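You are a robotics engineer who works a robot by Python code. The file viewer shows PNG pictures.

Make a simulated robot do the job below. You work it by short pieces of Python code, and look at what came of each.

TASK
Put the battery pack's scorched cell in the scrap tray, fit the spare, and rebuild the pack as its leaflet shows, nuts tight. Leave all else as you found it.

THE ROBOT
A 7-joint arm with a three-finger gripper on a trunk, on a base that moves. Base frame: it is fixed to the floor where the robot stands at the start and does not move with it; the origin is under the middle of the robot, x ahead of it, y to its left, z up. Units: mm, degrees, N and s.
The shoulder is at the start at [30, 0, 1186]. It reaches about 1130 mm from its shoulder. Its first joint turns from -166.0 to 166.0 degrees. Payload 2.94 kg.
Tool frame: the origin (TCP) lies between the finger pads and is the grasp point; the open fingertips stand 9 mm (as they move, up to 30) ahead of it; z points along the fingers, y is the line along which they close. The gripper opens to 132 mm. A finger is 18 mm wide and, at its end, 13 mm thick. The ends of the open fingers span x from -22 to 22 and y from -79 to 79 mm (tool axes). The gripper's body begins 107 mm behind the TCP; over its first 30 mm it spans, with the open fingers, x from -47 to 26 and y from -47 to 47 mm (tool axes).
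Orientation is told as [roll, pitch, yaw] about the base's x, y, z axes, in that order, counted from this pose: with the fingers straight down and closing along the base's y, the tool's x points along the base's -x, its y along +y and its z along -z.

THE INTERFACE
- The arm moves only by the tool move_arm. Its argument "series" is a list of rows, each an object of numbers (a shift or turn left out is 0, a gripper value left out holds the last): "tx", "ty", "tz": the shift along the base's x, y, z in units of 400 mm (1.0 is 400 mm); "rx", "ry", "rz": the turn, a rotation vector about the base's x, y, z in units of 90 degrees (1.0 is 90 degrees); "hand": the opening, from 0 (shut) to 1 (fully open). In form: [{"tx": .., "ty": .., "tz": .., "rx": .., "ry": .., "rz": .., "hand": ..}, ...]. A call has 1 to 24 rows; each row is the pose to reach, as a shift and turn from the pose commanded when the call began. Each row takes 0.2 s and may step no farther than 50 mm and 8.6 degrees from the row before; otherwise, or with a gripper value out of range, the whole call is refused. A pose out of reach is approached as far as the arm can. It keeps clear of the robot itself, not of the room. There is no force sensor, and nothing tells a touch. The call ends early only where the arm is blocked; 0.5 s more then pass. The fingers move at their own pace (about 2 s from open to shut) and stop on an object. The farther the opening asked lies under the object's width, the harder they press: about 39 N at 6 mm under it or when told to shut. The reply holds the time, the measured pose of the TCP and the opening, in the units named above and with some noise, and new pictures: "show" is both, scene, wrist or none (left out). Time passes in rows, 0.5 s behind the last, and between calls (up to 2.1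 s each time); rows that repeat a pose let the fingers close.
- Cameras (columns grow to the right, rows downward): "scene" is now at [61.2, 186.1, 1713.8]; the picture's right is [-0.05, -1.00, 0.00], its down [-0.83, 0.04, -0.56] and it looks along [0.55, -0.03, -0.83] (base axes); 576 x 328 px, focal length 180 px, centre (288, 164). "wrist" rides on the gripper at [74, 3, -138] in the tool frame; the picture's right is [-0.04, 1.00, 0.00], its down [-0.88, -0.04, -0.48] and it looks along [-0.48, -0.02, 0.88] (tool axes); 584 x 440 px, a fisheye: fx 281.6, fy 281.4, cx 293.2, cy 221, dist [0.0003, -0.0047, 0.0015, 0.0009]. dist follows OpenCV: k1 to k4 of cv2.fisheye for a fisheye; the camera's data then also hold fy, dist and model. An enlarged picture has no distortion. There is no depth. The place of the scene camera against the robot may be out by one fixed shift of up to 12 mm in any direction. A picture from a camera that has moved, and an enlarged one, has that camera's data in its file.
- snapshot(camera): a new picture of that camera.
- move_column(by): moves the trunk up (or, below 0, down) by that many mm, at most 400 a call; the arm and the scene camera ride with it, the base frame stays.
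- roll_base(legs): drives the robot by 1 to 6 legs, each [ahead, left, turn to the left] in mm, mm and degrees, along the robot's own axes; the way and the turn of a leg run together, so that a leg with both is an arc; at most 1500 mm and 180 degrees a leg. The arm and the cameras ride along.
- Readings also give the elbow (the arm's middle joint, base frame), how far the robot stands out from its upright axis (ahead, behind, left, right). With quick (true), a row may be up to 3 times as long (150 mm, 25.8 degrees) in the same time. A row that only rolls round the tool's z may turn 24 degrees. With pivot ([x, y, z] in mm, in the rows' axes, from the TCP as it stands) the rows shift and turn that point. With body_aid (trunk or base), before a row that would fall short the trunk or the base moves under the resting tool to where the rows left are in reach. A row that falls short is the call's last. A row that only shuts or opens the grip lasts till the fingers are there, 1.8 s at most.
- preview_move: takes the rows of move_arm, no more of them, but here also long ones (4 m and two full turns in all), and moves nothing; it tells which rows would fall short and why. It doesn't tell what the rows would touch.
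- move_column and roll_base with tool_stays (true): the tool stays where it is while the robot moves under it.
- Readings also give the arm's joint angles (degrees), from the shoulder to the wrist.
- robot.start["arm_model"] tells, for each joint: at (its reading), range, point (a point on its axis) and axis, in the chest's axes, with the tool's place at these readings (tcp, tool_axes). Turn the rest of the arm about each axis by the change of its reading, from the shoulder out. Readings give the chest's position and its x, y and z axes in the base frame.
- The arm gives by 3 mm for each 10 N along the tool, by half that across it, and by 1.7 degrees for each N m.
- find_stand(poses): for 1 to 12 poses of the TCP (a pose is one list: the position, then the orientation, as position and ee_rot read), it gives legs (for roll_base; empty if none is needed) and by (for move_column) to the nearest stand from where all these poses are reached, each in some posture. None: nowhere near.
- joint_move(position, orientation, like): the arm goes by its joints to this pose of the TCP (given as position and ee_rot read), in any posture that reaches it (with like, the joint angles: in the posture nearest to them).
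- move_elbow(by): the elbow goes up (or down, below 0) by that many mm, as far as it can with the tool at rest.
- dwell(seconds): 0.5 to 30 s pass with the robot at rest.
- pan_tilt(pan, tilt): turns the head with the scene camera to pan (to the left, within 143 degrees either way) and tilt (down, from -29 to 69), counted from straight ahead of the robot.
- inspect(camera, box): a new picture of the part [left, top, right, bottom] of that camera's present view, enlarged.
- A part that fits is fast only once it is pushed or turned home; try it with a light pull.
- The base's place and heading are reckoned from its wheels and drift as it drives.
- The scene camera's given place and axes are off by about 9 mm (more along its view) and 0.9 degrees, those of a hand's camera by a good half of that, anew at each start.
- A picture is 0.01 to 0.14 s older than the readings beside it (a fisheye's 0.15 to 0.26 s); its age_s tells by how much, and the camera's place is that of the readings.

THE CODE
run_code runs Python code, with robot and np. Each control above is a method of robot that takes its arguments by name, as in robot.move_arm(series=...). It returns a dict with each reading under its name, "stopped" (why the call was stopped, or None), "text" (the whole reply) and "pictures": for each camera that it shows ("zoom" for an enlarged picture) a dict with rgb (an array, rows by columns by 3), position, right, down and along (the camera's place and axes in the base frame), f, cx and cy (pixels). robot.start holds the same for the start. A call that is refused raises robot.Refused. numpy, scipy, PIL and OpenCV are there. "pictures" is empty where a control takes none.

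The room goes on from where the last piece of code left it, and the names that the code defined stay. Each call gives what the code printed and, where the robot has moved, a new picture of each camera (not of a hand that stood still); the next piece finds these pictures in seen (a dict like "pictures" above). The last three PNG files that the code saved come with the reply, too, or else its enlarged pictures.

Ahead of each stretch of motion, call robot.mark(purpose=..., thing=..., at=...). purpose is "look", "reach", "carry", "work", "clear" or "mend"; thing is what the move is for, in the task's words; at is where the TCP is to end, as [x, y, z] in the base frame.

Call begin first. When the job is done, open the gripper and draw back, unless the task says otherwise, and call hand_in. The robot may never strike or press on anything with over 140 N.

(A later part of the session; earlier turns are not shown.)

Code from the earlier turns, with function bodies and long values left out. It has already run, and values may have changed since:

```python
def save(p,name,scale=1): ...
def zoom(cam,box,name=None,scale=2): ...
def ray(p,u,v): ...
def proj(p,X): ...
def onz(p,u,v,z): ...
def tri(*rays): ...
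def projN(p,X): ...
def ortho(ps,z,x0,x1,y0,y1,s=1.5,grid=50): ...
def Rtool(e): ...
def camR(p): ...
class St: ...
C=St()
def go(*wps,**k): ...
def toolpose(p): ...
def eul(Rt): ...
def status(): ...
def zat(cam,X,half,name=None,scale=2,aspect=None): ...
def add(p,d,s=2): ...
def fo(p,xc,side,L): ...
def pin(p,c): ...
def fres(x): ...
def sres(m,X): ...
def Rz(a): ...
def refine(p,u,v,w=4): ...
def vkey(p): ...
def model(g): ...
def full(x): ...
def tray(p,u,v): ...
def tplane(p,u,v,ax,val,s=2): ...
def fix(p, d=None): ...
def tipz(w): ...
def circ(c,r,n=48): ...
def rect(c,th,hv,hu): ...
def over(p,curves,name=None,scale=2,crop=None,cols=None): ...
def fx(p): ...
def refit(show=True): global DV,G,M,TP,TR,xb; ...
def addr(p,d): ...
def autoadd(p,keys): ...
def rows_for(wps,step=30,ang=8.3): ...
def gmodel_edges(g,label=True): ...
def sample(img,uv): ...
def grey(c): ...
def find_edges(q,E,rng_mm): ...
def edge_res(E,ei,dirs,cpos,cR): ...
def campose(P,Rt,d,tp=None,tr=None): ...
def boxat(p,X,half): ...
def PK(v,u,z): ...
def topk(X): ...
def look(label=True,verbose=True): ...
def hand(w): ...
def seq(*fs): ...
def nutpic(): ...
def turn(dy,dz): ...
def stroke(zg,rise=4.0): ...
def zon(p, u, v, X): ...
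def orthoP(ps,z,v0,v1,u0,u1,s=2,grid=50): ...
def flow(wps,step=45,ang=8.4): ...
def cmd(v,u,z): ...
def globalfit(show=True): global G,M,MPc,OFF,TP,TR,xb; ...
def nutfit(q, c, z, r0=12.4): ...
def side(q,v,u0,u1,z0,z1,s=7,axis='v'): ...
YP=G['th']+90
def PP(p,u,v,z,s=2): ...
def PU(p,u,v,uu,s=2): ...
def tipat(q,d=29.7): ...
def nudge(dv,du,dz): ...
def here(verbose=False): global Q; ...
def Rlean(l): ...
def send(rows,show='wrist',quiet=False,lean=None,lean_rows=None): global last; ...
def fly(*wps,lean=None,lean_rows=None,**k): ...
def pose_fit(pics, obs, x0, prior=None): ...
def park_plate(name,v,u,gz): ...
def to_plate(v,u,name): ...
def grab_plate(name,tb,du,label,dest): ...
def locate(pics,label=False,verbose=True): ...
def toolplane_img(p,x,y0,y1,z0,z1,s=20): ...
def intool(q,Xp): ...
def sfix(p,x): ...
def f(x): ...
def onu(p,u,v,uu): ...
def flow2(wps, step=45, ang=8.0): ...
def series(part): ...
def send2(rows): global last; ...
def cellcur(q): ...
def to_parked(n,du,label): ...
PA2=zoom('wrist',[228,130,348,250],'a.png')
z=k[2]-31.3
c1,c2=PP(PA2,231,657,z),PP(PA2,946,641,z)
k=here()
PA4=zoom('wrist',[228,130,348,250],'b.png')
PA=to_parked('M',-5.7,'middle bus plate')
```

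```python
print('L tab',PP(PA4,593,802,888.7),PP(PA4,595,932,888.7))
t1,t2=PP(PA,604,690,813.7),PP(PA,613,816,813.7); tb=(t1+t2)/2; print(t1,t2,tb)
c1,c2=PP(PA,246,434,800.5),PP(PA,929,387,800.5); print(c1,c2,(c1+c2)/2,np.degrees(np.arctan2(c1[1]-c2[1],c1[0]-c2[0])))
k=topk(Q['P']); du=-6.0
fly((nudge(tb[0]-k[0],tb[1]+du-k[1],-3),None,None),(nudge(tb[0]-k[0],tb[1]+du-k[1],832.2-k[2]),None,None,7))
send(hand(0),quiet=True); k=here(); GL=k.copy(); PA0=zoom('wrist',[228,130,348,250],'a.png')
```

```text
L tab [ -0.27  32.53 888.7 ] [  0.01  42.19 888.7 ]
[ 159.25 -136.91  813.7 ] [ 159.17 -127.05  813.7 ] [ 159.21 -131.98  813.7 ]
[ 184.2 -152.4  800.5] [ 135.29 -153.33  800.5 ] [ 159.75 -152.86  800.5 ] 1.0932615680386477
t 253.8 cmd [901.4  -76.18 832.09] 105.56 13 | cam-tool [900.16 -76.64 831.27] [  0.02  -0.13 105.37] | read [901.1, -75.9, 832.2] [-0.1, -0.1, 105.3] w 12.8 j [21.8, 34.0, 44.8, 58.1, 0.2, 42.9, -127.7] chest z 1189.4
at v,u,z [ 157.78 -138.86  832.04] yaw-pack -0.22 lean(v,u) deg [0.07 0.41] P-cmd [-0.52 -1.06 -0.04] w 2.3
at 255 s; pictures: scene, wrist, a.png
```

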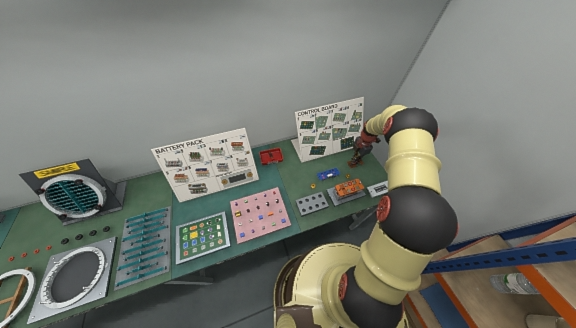

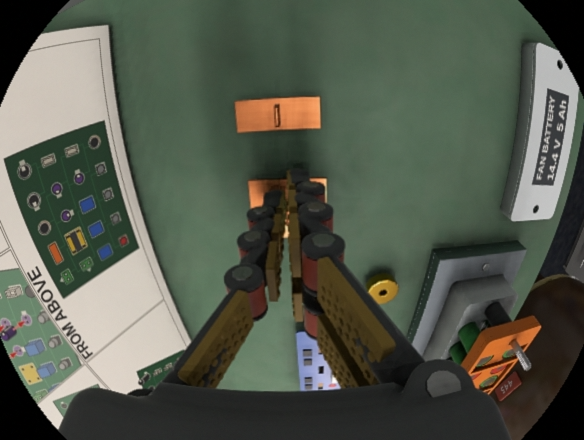

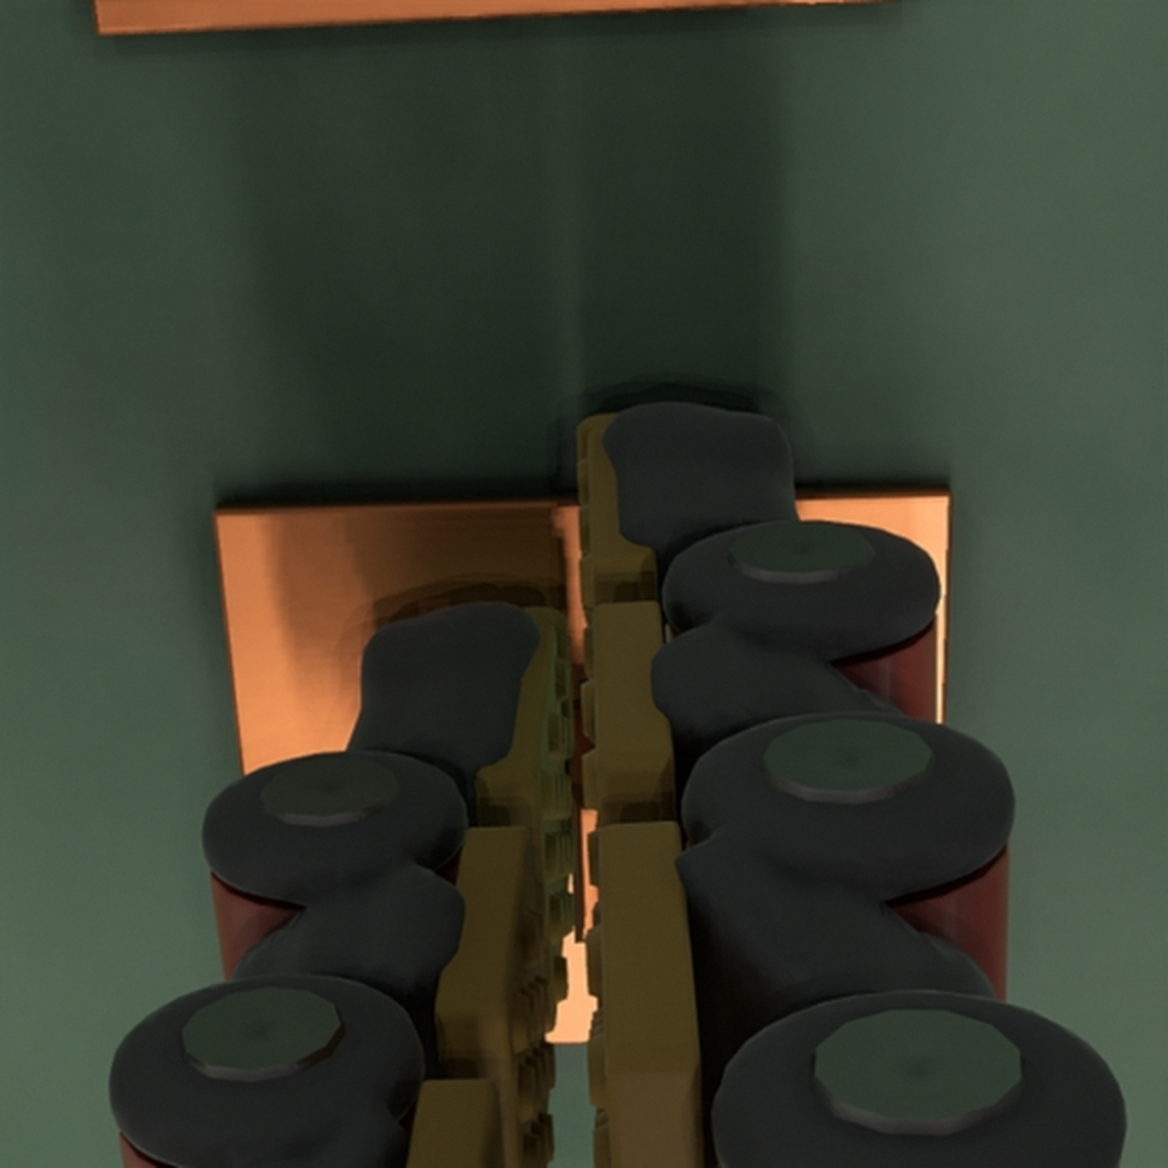

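```python
c1,c2=PP(PA0,215,515,800.5),PP(PA0,950,495,800.5); e=(c1+c2)/2-GL; ang=np.degrees(np.arctan2(c1[1]-c2[1],c1[0]-c2[0])); print(c1,c2,e,ang)
tv,tu=-0.6-e[0],-21.2+0.85-e[1]; yw=YP+(-0.5-ang)+0.2; print(tv,tu,yw)
robot.mark(purpose='carry',thing='middle bus plate',at=list(PK(tv,tu,907.3)))
fly((nudge(0,0,6),None,None,4),(nudge(0,0,40),None,None,18),(cmd(138,-115,920),None,None),(cmd(75,-45,947),yw,None),(cmd(5,tu-2,946),None,None),(cmd(tv,tu,935),None,None,16),(cmd(tv,tu,913.5),None,None,9))
k=here(); PA1=zoom('wrist',[228,130,348,250],'a.png')
```

```text
[ 181.81 -153.67  800.5 ] [ 132.85 -152.52  800.5 ] [ -0.44 -14.23 -31.54] -1.3366648785635449
-0.15535590183529846 -6.116698866763958 106.59471391761295
t 259.3 cmd [713.73   8.49 912.5 ] 106.59 0 | cam-tool [712.05   8.41 913.26] [ -0.03  -0.12 106.49] | read [713.7, 7.6, 913.7] [0.0, -0.1, 106.4] w 2.3 j [20.9, -1.0, 55.7, 92.6, 0.3, 32.5, -128.0] chest z 1190.2
at v,u,z [  0.06  -5.84 913.39] yaw-pack 0.84 lean(v,u) deg [0.04 0.09] P-cmd [-0.46  0.12  0.89] w 2.3
at 259 s; pictures: scene, wrist, a.png
```

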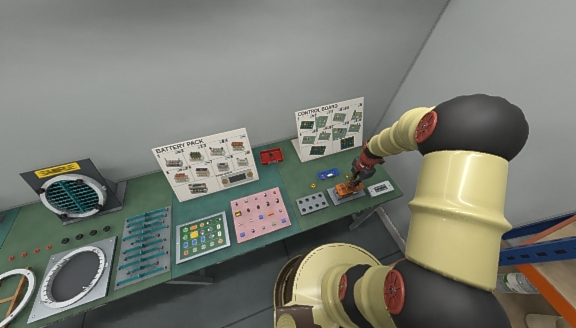

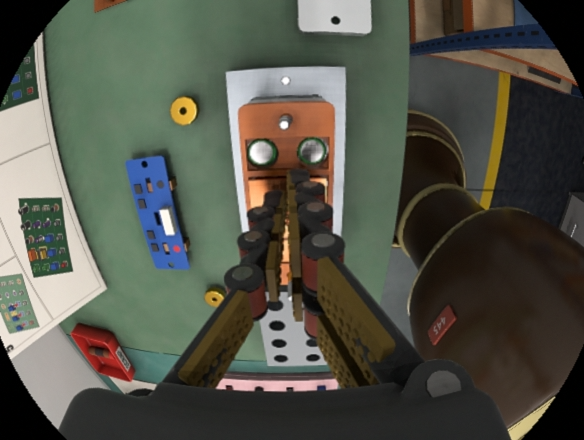

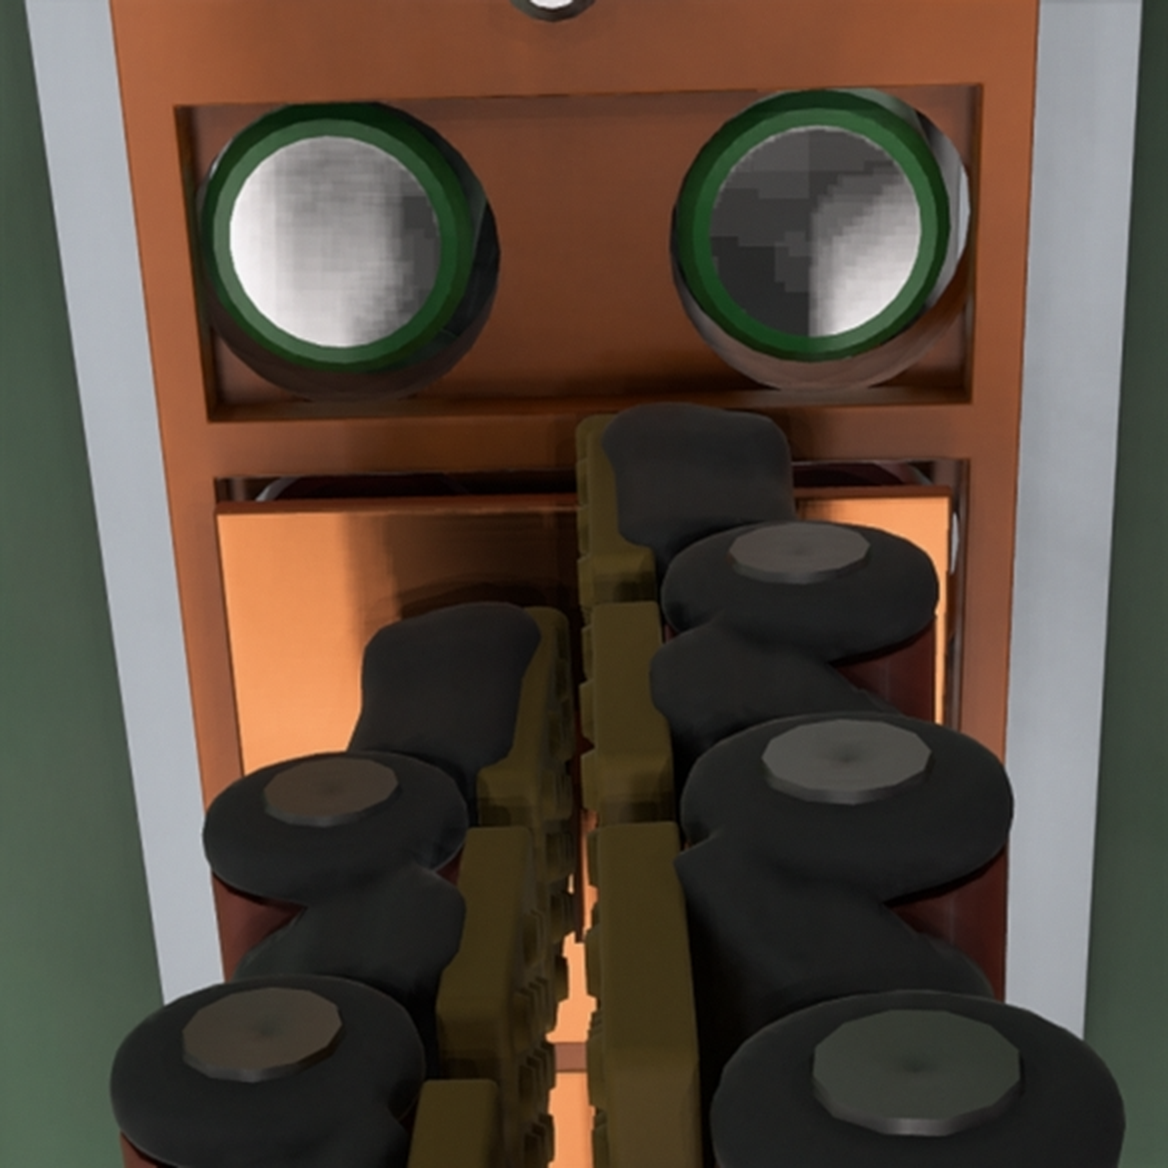

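```python
def pair(P,a,b,z):
    c1,c2=PP(P,*a,z),PP(P,*b,z); m=(c1+c2)/2; an=np.degrees(np.arctan2(c1[1]-c2[1],c1[0]-c2[0])); print('mid',m.round(2),'len',round(np.linalg.norm(c1-c2),2),'ang',round(an,2)); return m,an
pair(PA1,(217,515),(950,496),k[2]-31.5); pair(PA1,(215,479),(969,460),877.8); pair(PA1,(208,422),(972,402),877.8); pair(PA1,(174,106),(984,84),877.8)
print(PP(PA1,570,1042,k[2]-31.5),PP(PA1,570,1072,877.8))
```

```text
mid [ -0.2  -20.21 881.89] len 48.85 ang -0.36
mid [ -0.75 -21.28 877.8 ] len 51.14 ang -0.41
mid [ -0.78 -25.31 877.8 ] len 51.26 ang -0.37
mid [ -0.95 -46.04 877.8 ] len 51.29 ang -0.4
[  2.56  21.61 881.89] [  2.88  26.81 877.8 ]
at 259 s; pictures: none, as the robot has not moved
```

```python
fly((nudge(-0.45,-0.1,-2),None,None,2),(nudge(-0.45,-0.1,-6.4),None,None,2.3))
k=here(); PA2=zoom('wrist',[228,130,348,250],'a.png')
```

```text
t 260.5 cmd [713.32   8.27 906.1 ] 106.59 0 | cam-tool [712.01   7.3  910.21] [ -0.05   0.07 106.42] | read [714.9, 8.1, 909.6] [0.0, 0.0, 106.4] w 2.3 j [20.8, -0.6, 55.9, 92.3, 0.1, 32.1, -127.7] chest z 1188.2
at v,u,z [ -0.31  -6.64 910.38] yaw-pack 0.85 lean(v,u) deg [ 0.05 -0.03] P-cmd [-0.2  -0.53  4.28] w 2.3
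at 261 s; pictures: scene, wrist, a.png
```

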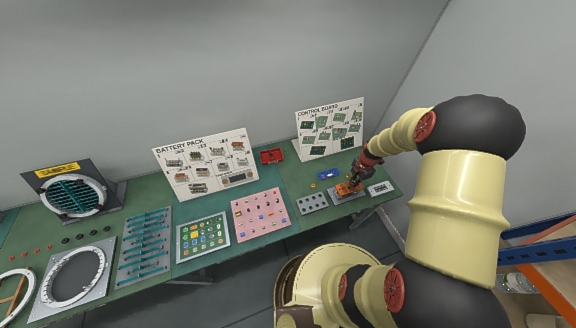

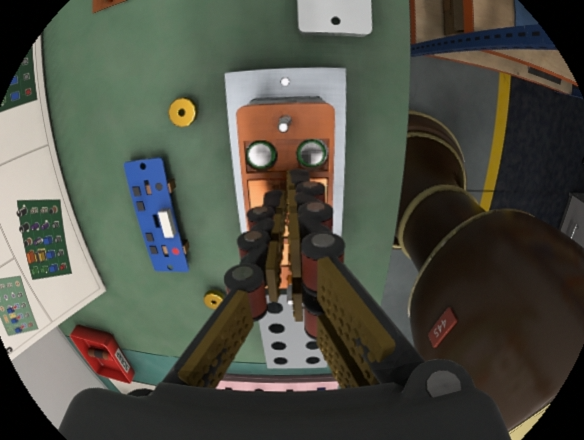

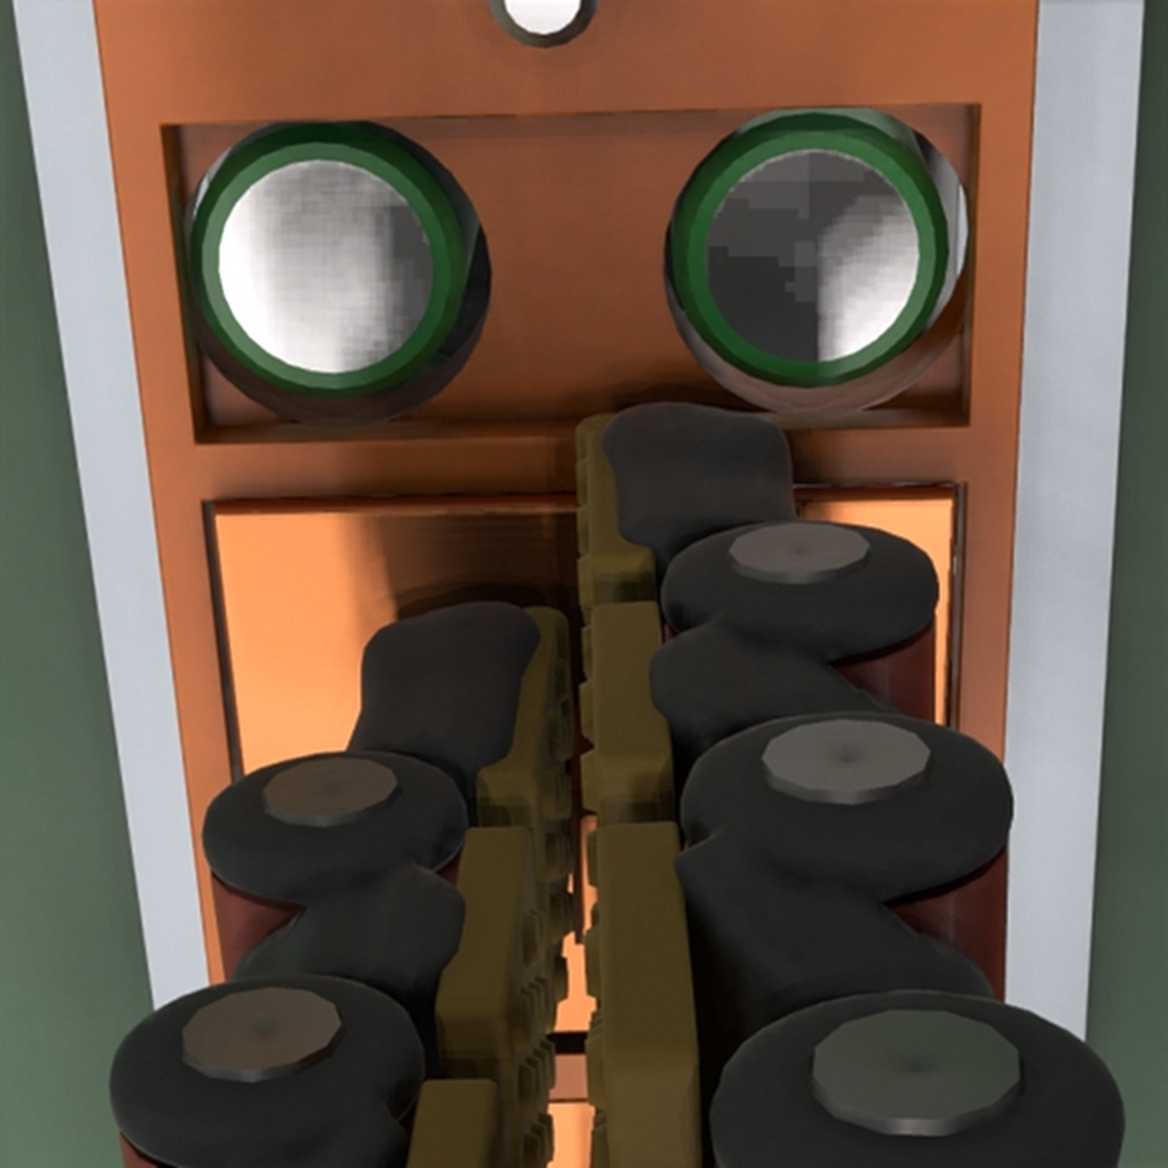

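```python
k=here(); b=zoom('wrist',[238,165,278,205],'b.png'); c=zoom('wrist',[305,165,345,205],'c.png'); PA2=zoom('wrist',[228,130,348,250],'a.png')
pair(PA2,(215,514),(952,497),k[2]-31.5); pair(PA2,(203,501),(967,483),877.8)
```

```text
at v,u,z [ -0.31  -6.64 910.38] yaw-pack 0.85 lean(v,u) deg [ 0.05 -0.03] P-cmd [-0.2  -0.53  4.28] w 2.3
mid [ -0.56 -21.06 878.88] len 49.12 ang -0.51
mid [ -0.66 -21.62 877.8 ] len 51.12 ang -0.49
at 261 s; pictures: b.png, c.png, a.png
```

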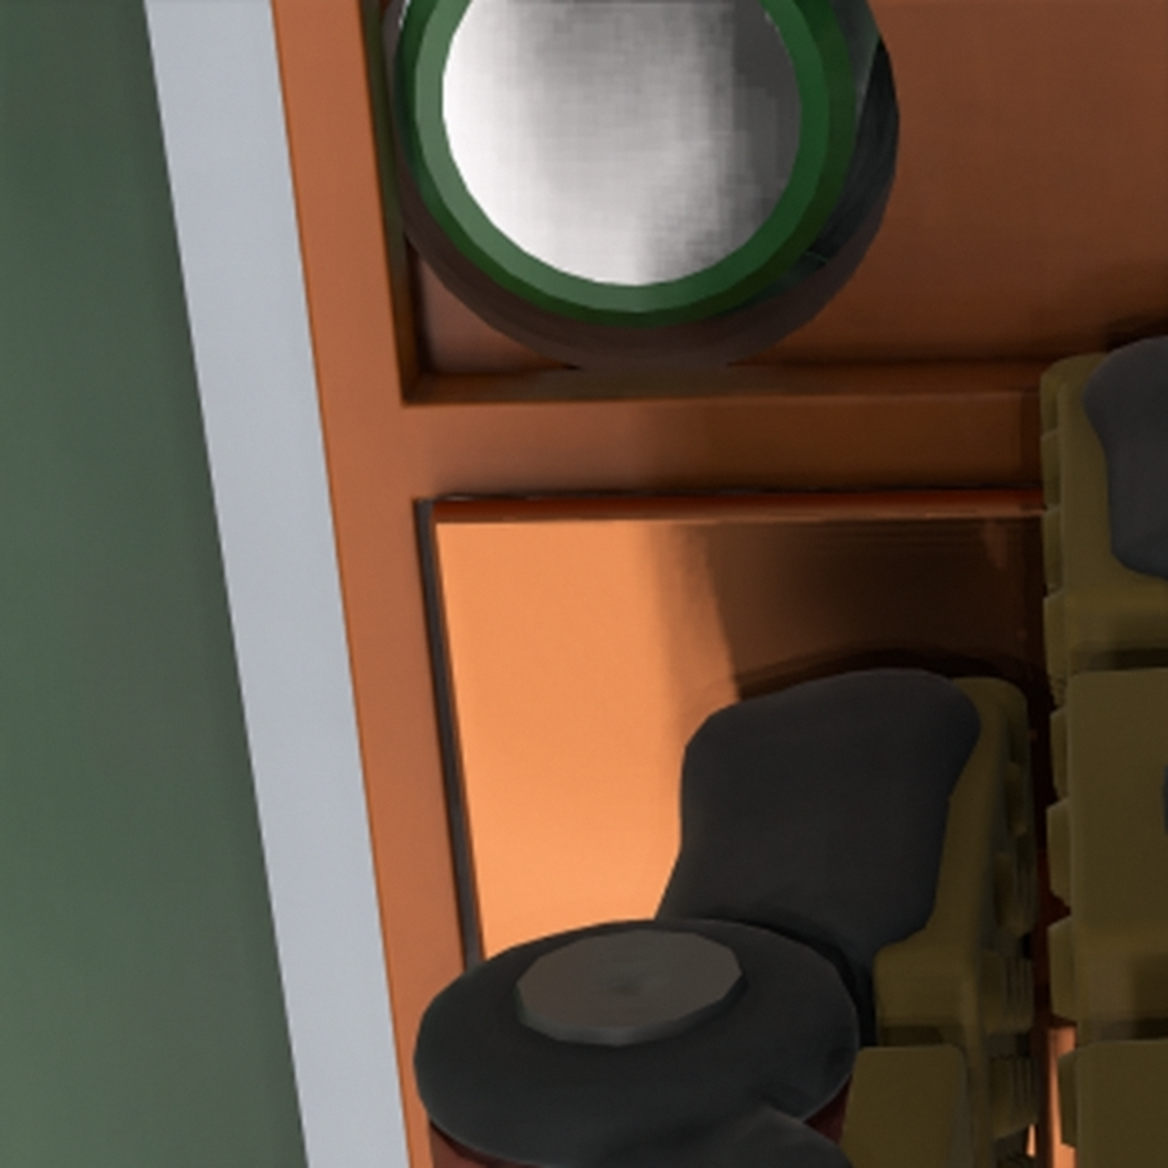

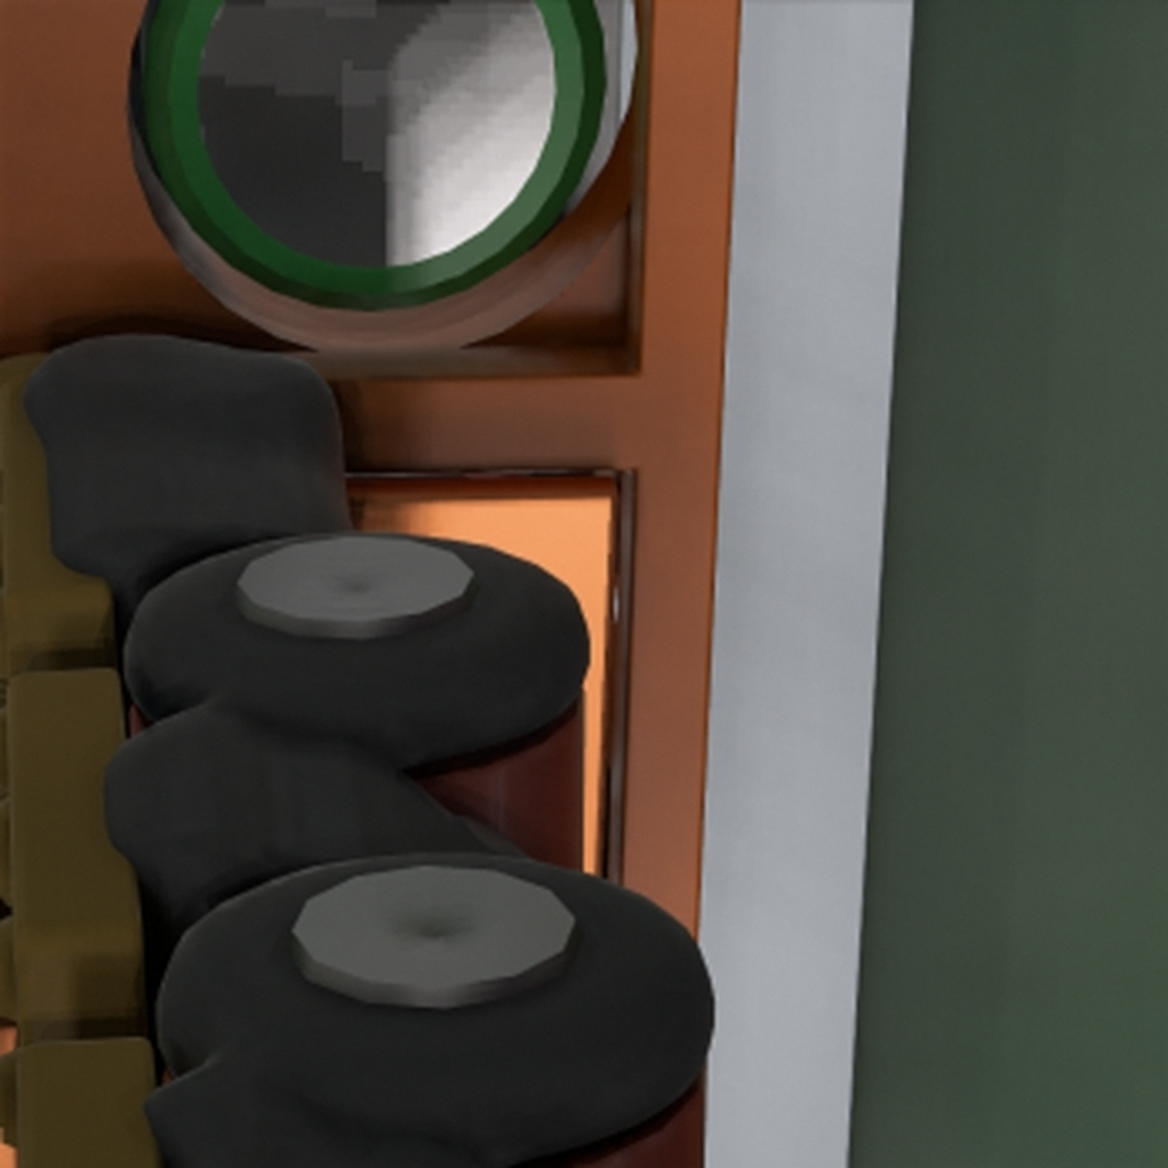

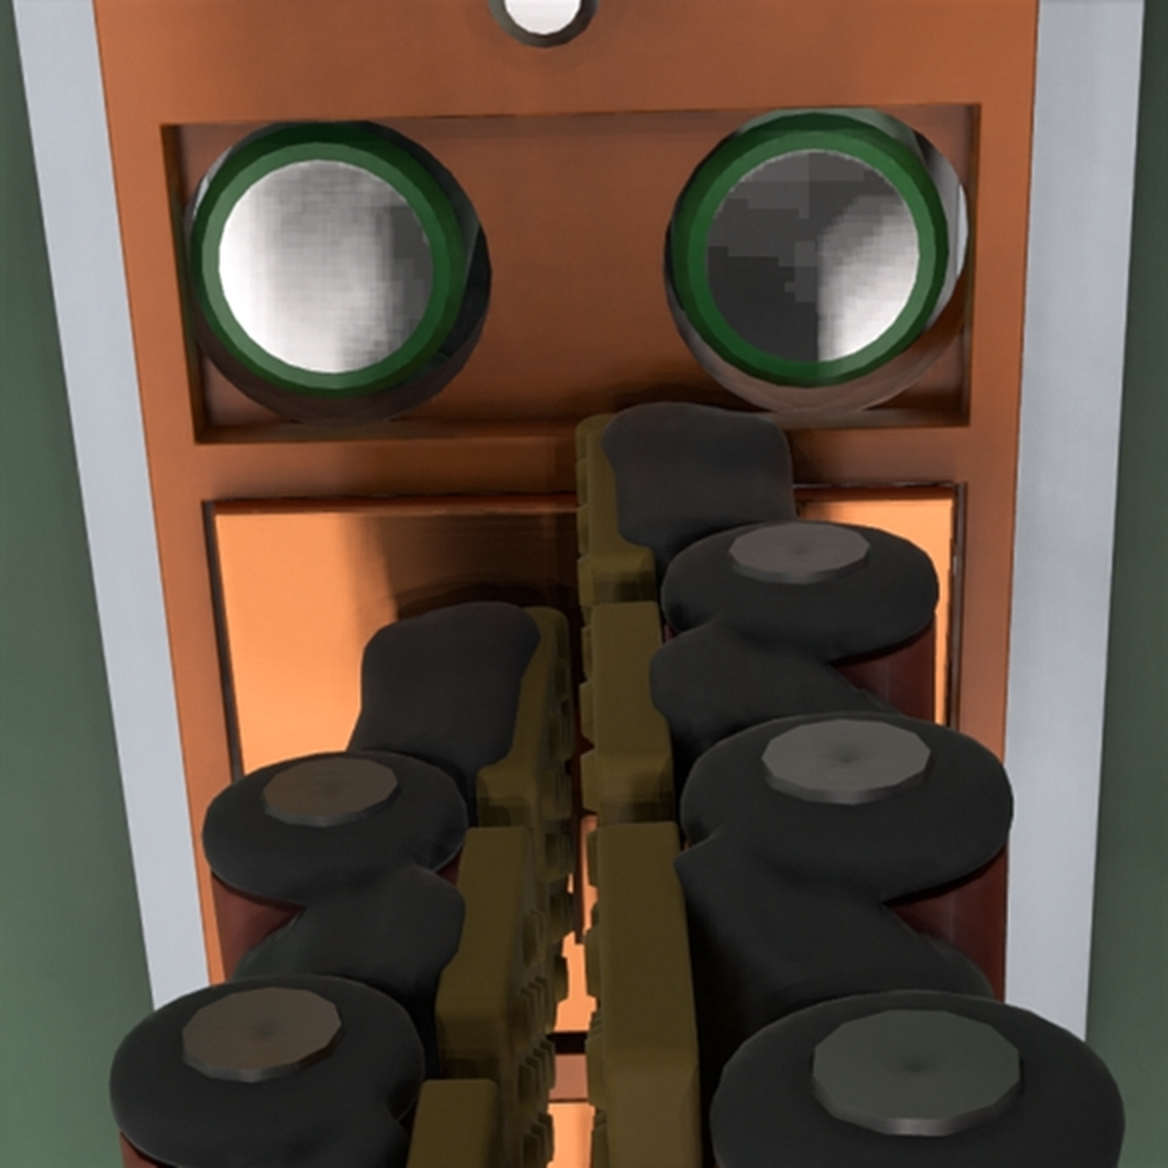

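```python
fly((nudge(0,0.9,2.6),None,None,2),(nudge(0,0.9,0.0),None,None,1.5))
k=here(); PA3=zoom('wrist',[228,130,348,250],'a.png')
```

```text
t 261.7 cmd [713.08   9.14 906.1 ] 106.59 0 | cam-tool [711.37   7.78 908.74] [ -0.2   -0.18 106.36] | read [713.5, 9.6, 909.9] [-0.1, -0.2, 106.4] w 2.3 j [20.8, -0.6, 55.9, 92.4, 0.5, 32.1, -128.0] chest z 1189.5
at v,u,z [ -0.91  -5.78 909.42] yaw-pack 0.83 lean(v,u) deg [0.18 0.22] P-cmd [-0.77 -0.73  3.32] w 2.3
at 262 s; pictures: scene, wrist, a.png
```

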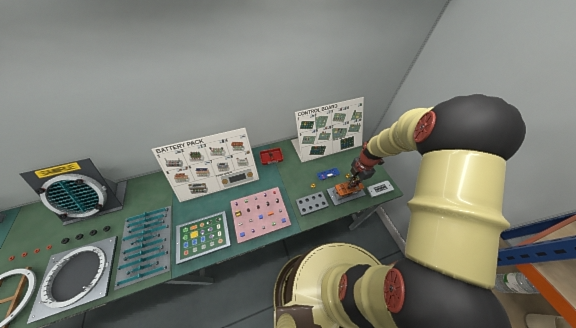

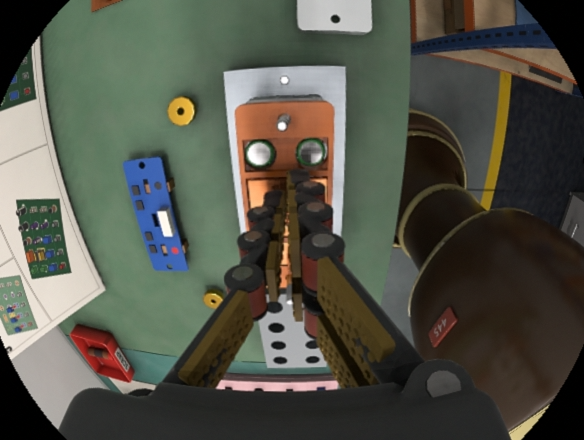

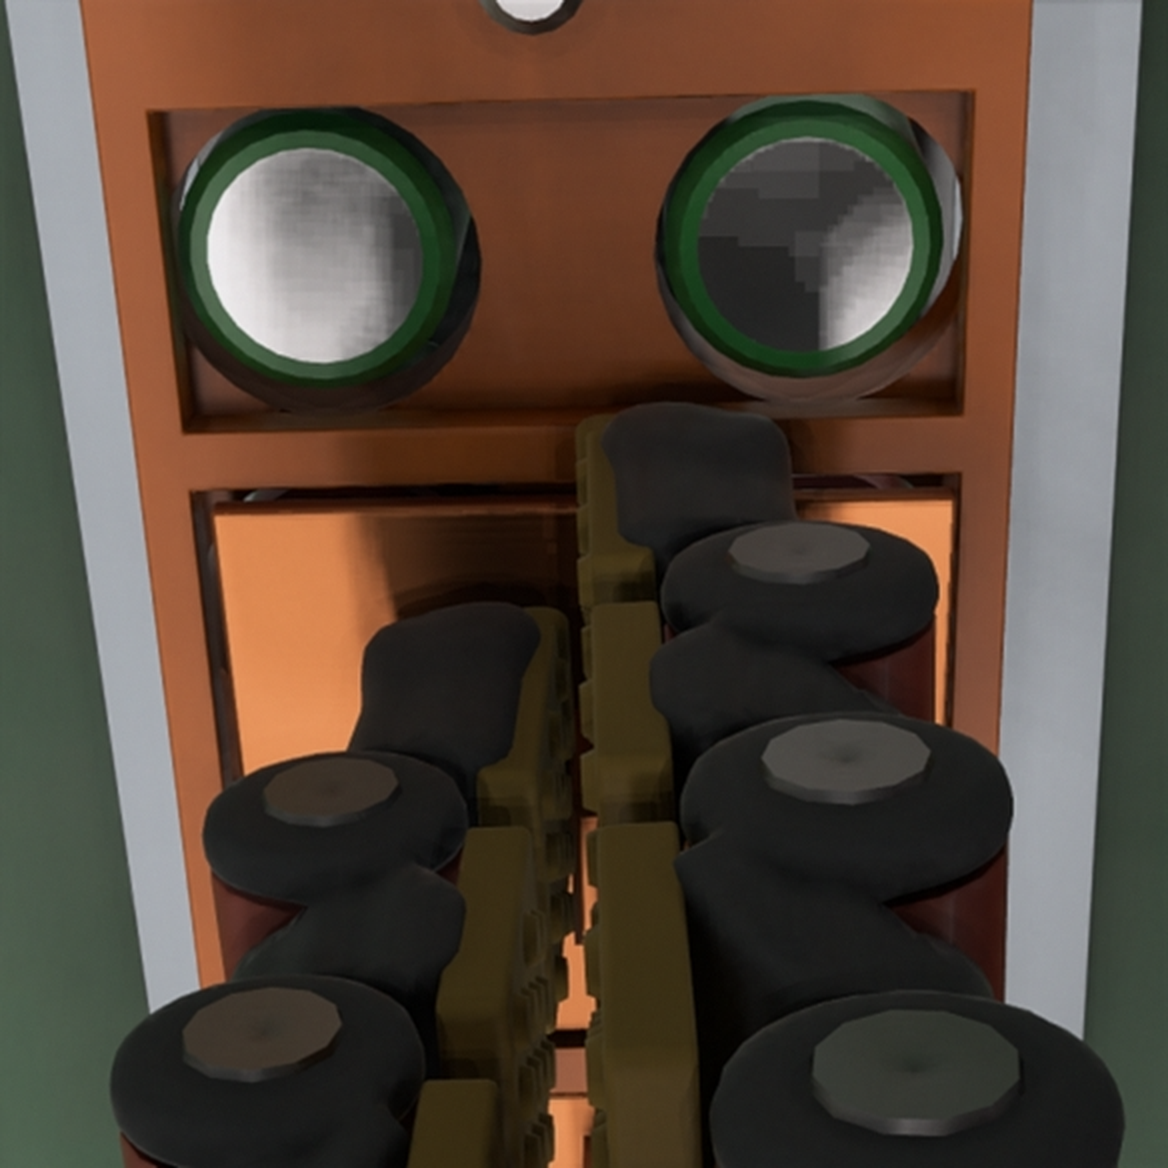

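```python
robot.mark(purpose='clear',thing='middle bus plate',at=list(C.p+[0,0,35]))
send([(C.p+[0,0,0.8],C.yaw,13)]*3,quiet=True); k=here(); PA4=zoom('wrist',[228,130,348,250],'a.png')
```

```text
at v,u,z [ -1.23  -5.37 907.22] yaw-pack 0.85 lean(v,u) deg [-0.09 -0.23] P-cmd [-1.18 -0.42  0.32] w 13.1
at 263 s; pictures: scene, wrist, a.png
```

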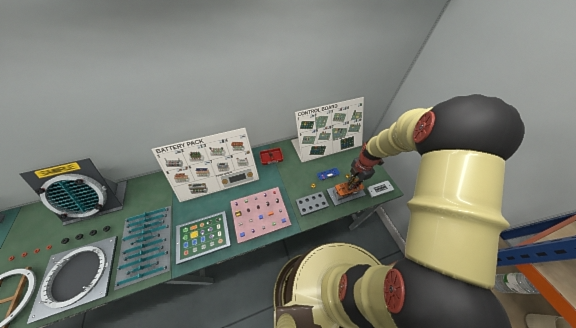

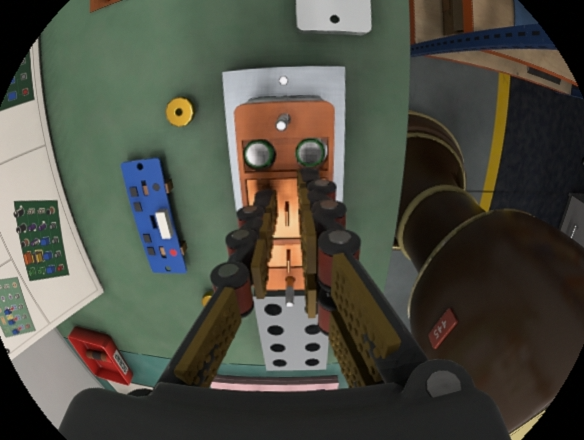

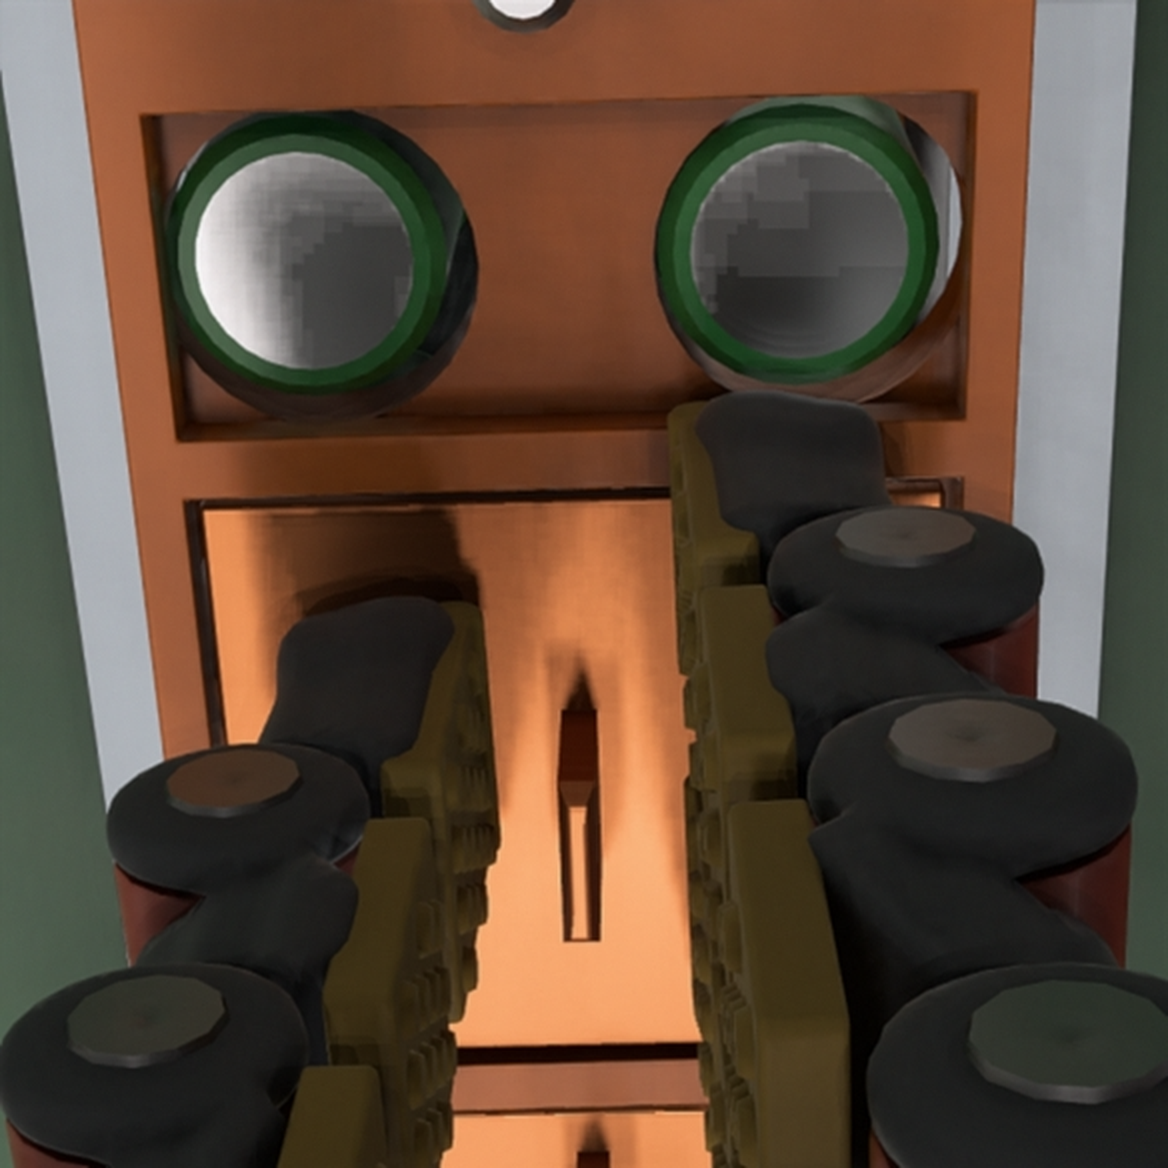

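```python
pair(PA4,(204,510),(940,492),875.6); pair(PA4,(184,501),(963,478),877.8); print(PP(PA4,578,808,888.7),PP(PA4,582,938,888.7))
PA=to_parked('R',5.7,'right bus plate')
```

```text
mid [ -0.81 -20.18 875.6 ] len 49.06 ang -0.48
mid [ -1.01 -21.74 877.8 ] len 51.13 ang -0.18
[ -0.75  -3.83 888.7 ] [ -0.6    5.84 888.7 ]
t 266.6 cmd [ 917.14 -123.87  847.  ] 105.56 13 | cam-tool [ 916.35 -120.9   848.12] [ -0.01   0.06 105.76] | read [917.3, -122.3, 846.8] [-0.1, 0.0, 105.7] w 13.1 j [24.6, 37.8, 41.1, 53.6, 0.1, 47.1, -130.8] chest z 1189.8
at v,u,z [ 160.84 -187.43  846.31] yaw-pack 0.18 lean(v,u) deg [ 0.11 -0.06] P-cmd [-0.29  0.66 -0.69] w 13.1
at 267 s; pictures: scene, wrist, a.png
```

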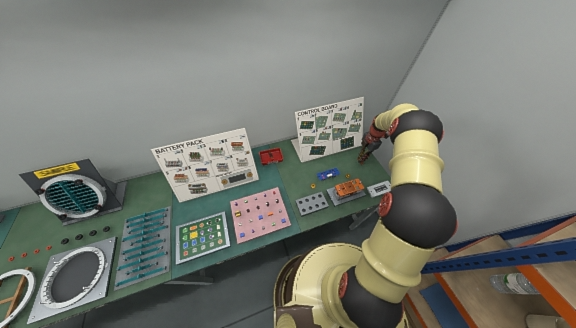

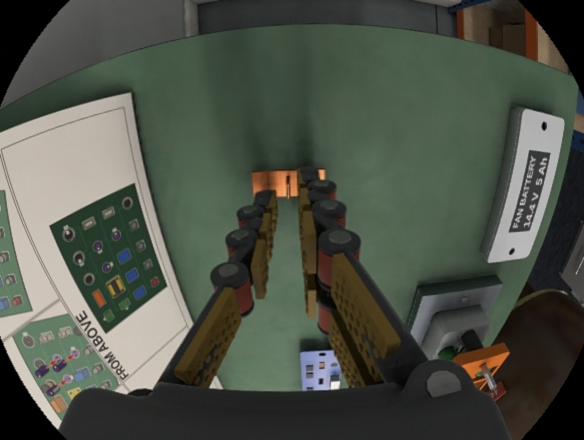

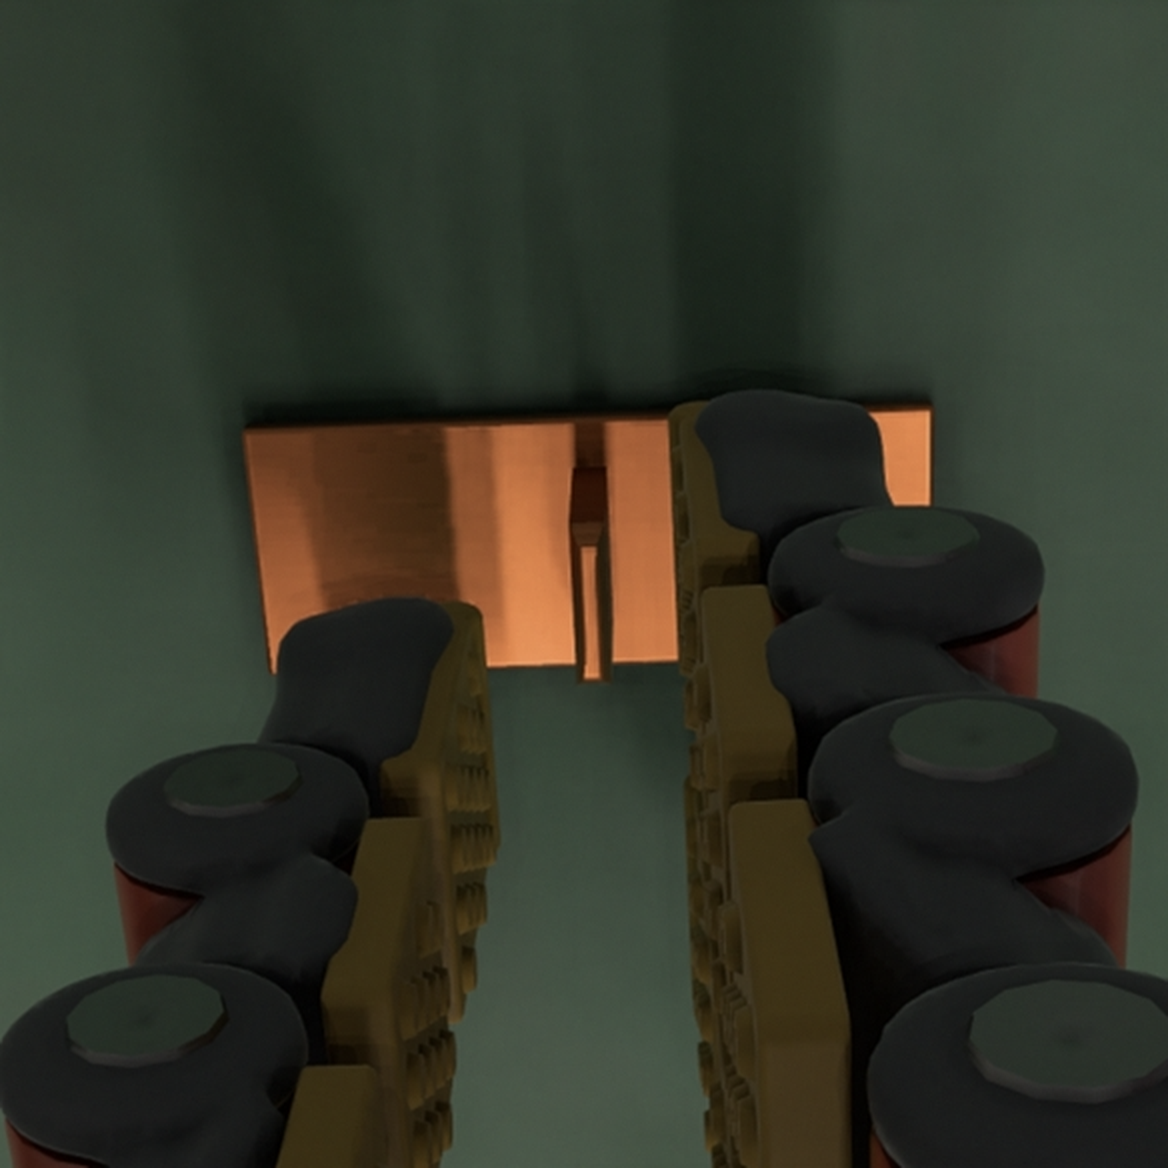

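```python
t1,t2=PP(PA,588,546,813.7),PP(PA,593,679,813.7); tb=(t1+t2)/2; print(t1,t2,tb)
pair(PA,(245,433),(931,409),800.5)
k=topk(Q['P']); du=5.8
fly((nudge(tb[0]-k[0],tb[1]+du-k[1],-3),None,None),(nudge(tb[0]-k[0],tb[1]+du-k[1],831.9-k[2]),None,None,7))
send(hand(0),quiet=True); k=here(); GL=k.copy(); PA0=zoom('wrist',[228,130,348,250],'a.png')
```

```text
[ 160.3  -198.57  813.7 ] [ 160.47 -188.8   813.7 ] [ 160.39 -193.69  813.7 ]
mid [ 160.34 -203.05  800.5 ] len 48.92 ang -0.48
t 267.7 cmd [ 916.83 -124.43  832.59] 105.56 13 | cam-tool [ 916.79 -123.92  832.84] [ -0.1   -0.1  105.65] | read [916.8, -124.7, 833.7] [0.0, 0.0, 105.7] w 13.1 j [24.9, 39.3, 41.2, 52.9, 0.1, 46.3, -131.0] chest z 1189.8
at v,u,z [ 160.25 -189.92  833.11] yaw-pack -0.02 lean(v,u) deg [0.2 0.2] P-cmd [ 0.12 -1.34  0.52] w 2.4
at 269 s; pictures: scene, wrist, a.png
```

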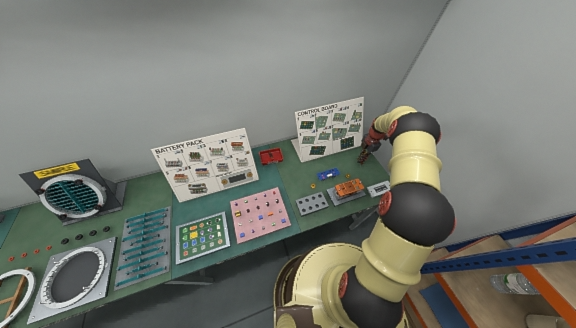

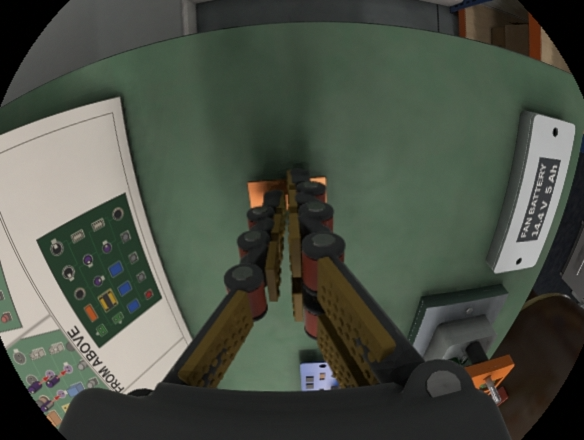

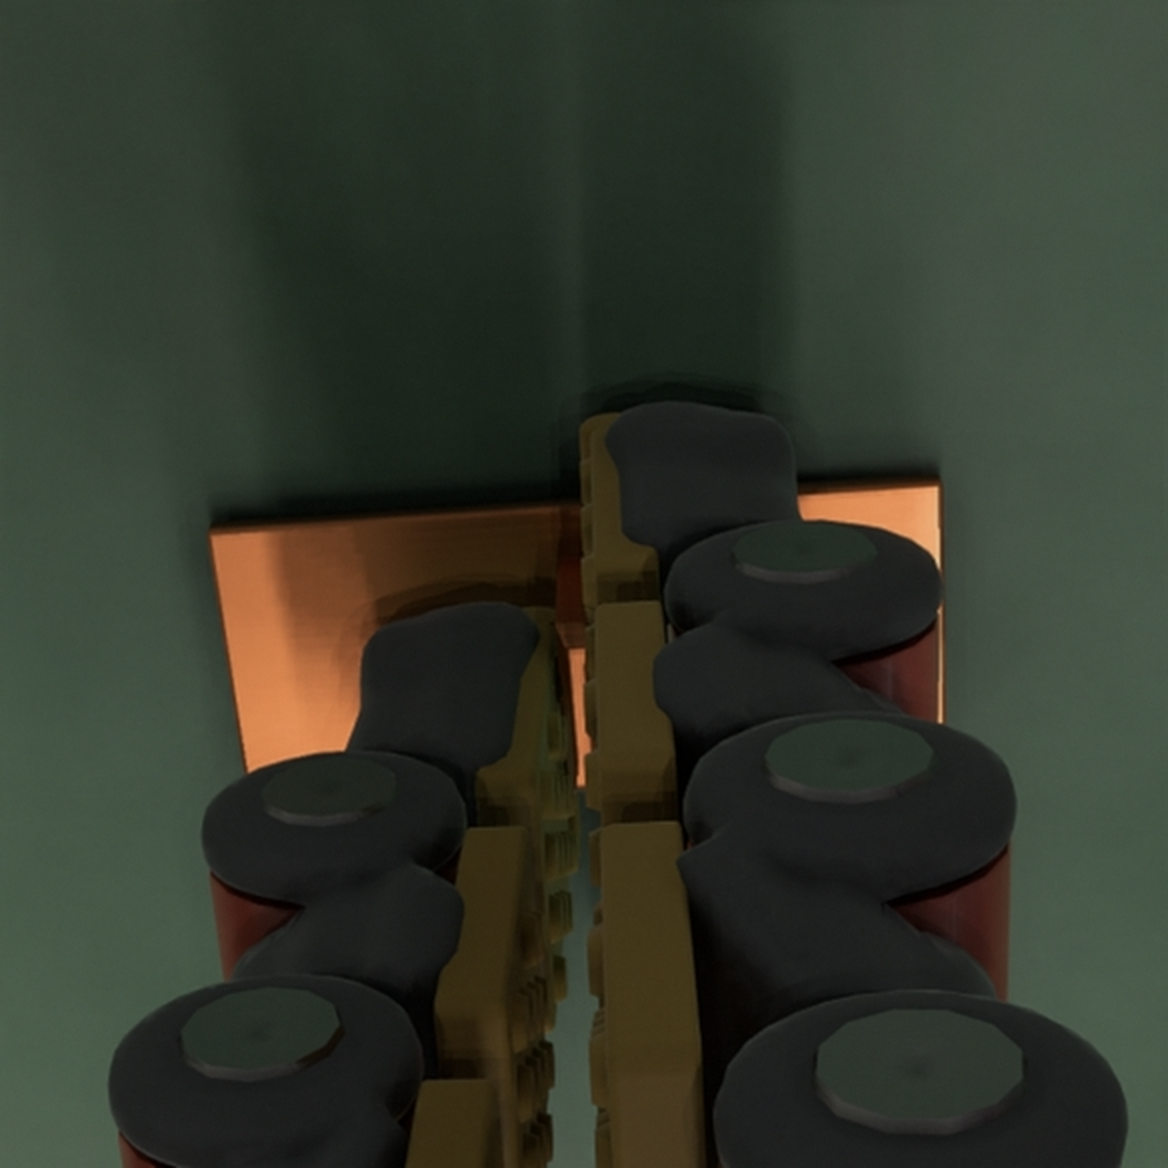

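```python
m,ang=pair(PA0,(210,534),(939,486),800.5); e=m-GL; print(e)
dyw=-0.4-ang; yw=YP+dyw+0.15; e2=Rz(dyw)@e
tv,tu=-1.0-e2[0],-46.2+0.9-e2[1]; print(tv,tu,yw)
robot.mark(purpose='carry',thing='right bus plate',at=list(PK(tv,tu,907.3)))
fly((nudge(0,0,6),None,None,4),(nudge(0,0,40),None,None,18),(cmd(138,-165,920),None,None),(cmd(72,-85,948),yw,None),(cmd(5,tu-2,947),None,None),(cmd(tv,tu+0.5,937),None,None,16),(cmd(tv,tu+0.5,914.5),None,None,9))
k=here(); PA1=zoom('wrist',[228,130,348,250],'a.png'); EZ=e[2]
```

```text
mid [ 160.61 -203.54  800.5 ] len 49.07 ang 1.24
[  0.36 -13.62 -32.61]
-0.9659567274481449 -31.67912337492985 104.06527923483169
t 272.4 cmd [719.67 -15.88 913.5 ] 104.07 0 | cam-tool [718.68 -15.75 915.45] [ -0.25  -0.1  103.66] | read [719.7, -15.8, 915.1] [-0.2, -0.1, 103.7] w 2.4 j [23.3, 0.6, 54.9, 90.7, 0.5, 33.5, -127.8] chest z 1189.1
at v,u,z [ -0.6  -31.08 915.19] yaw-pack -1.79 lean(v,u) deg [0.24 0.12] P-cmd [-0.28 -0.01  1.69] w 2.4
at 272 s; pictures: scene, wrist, a.png
```

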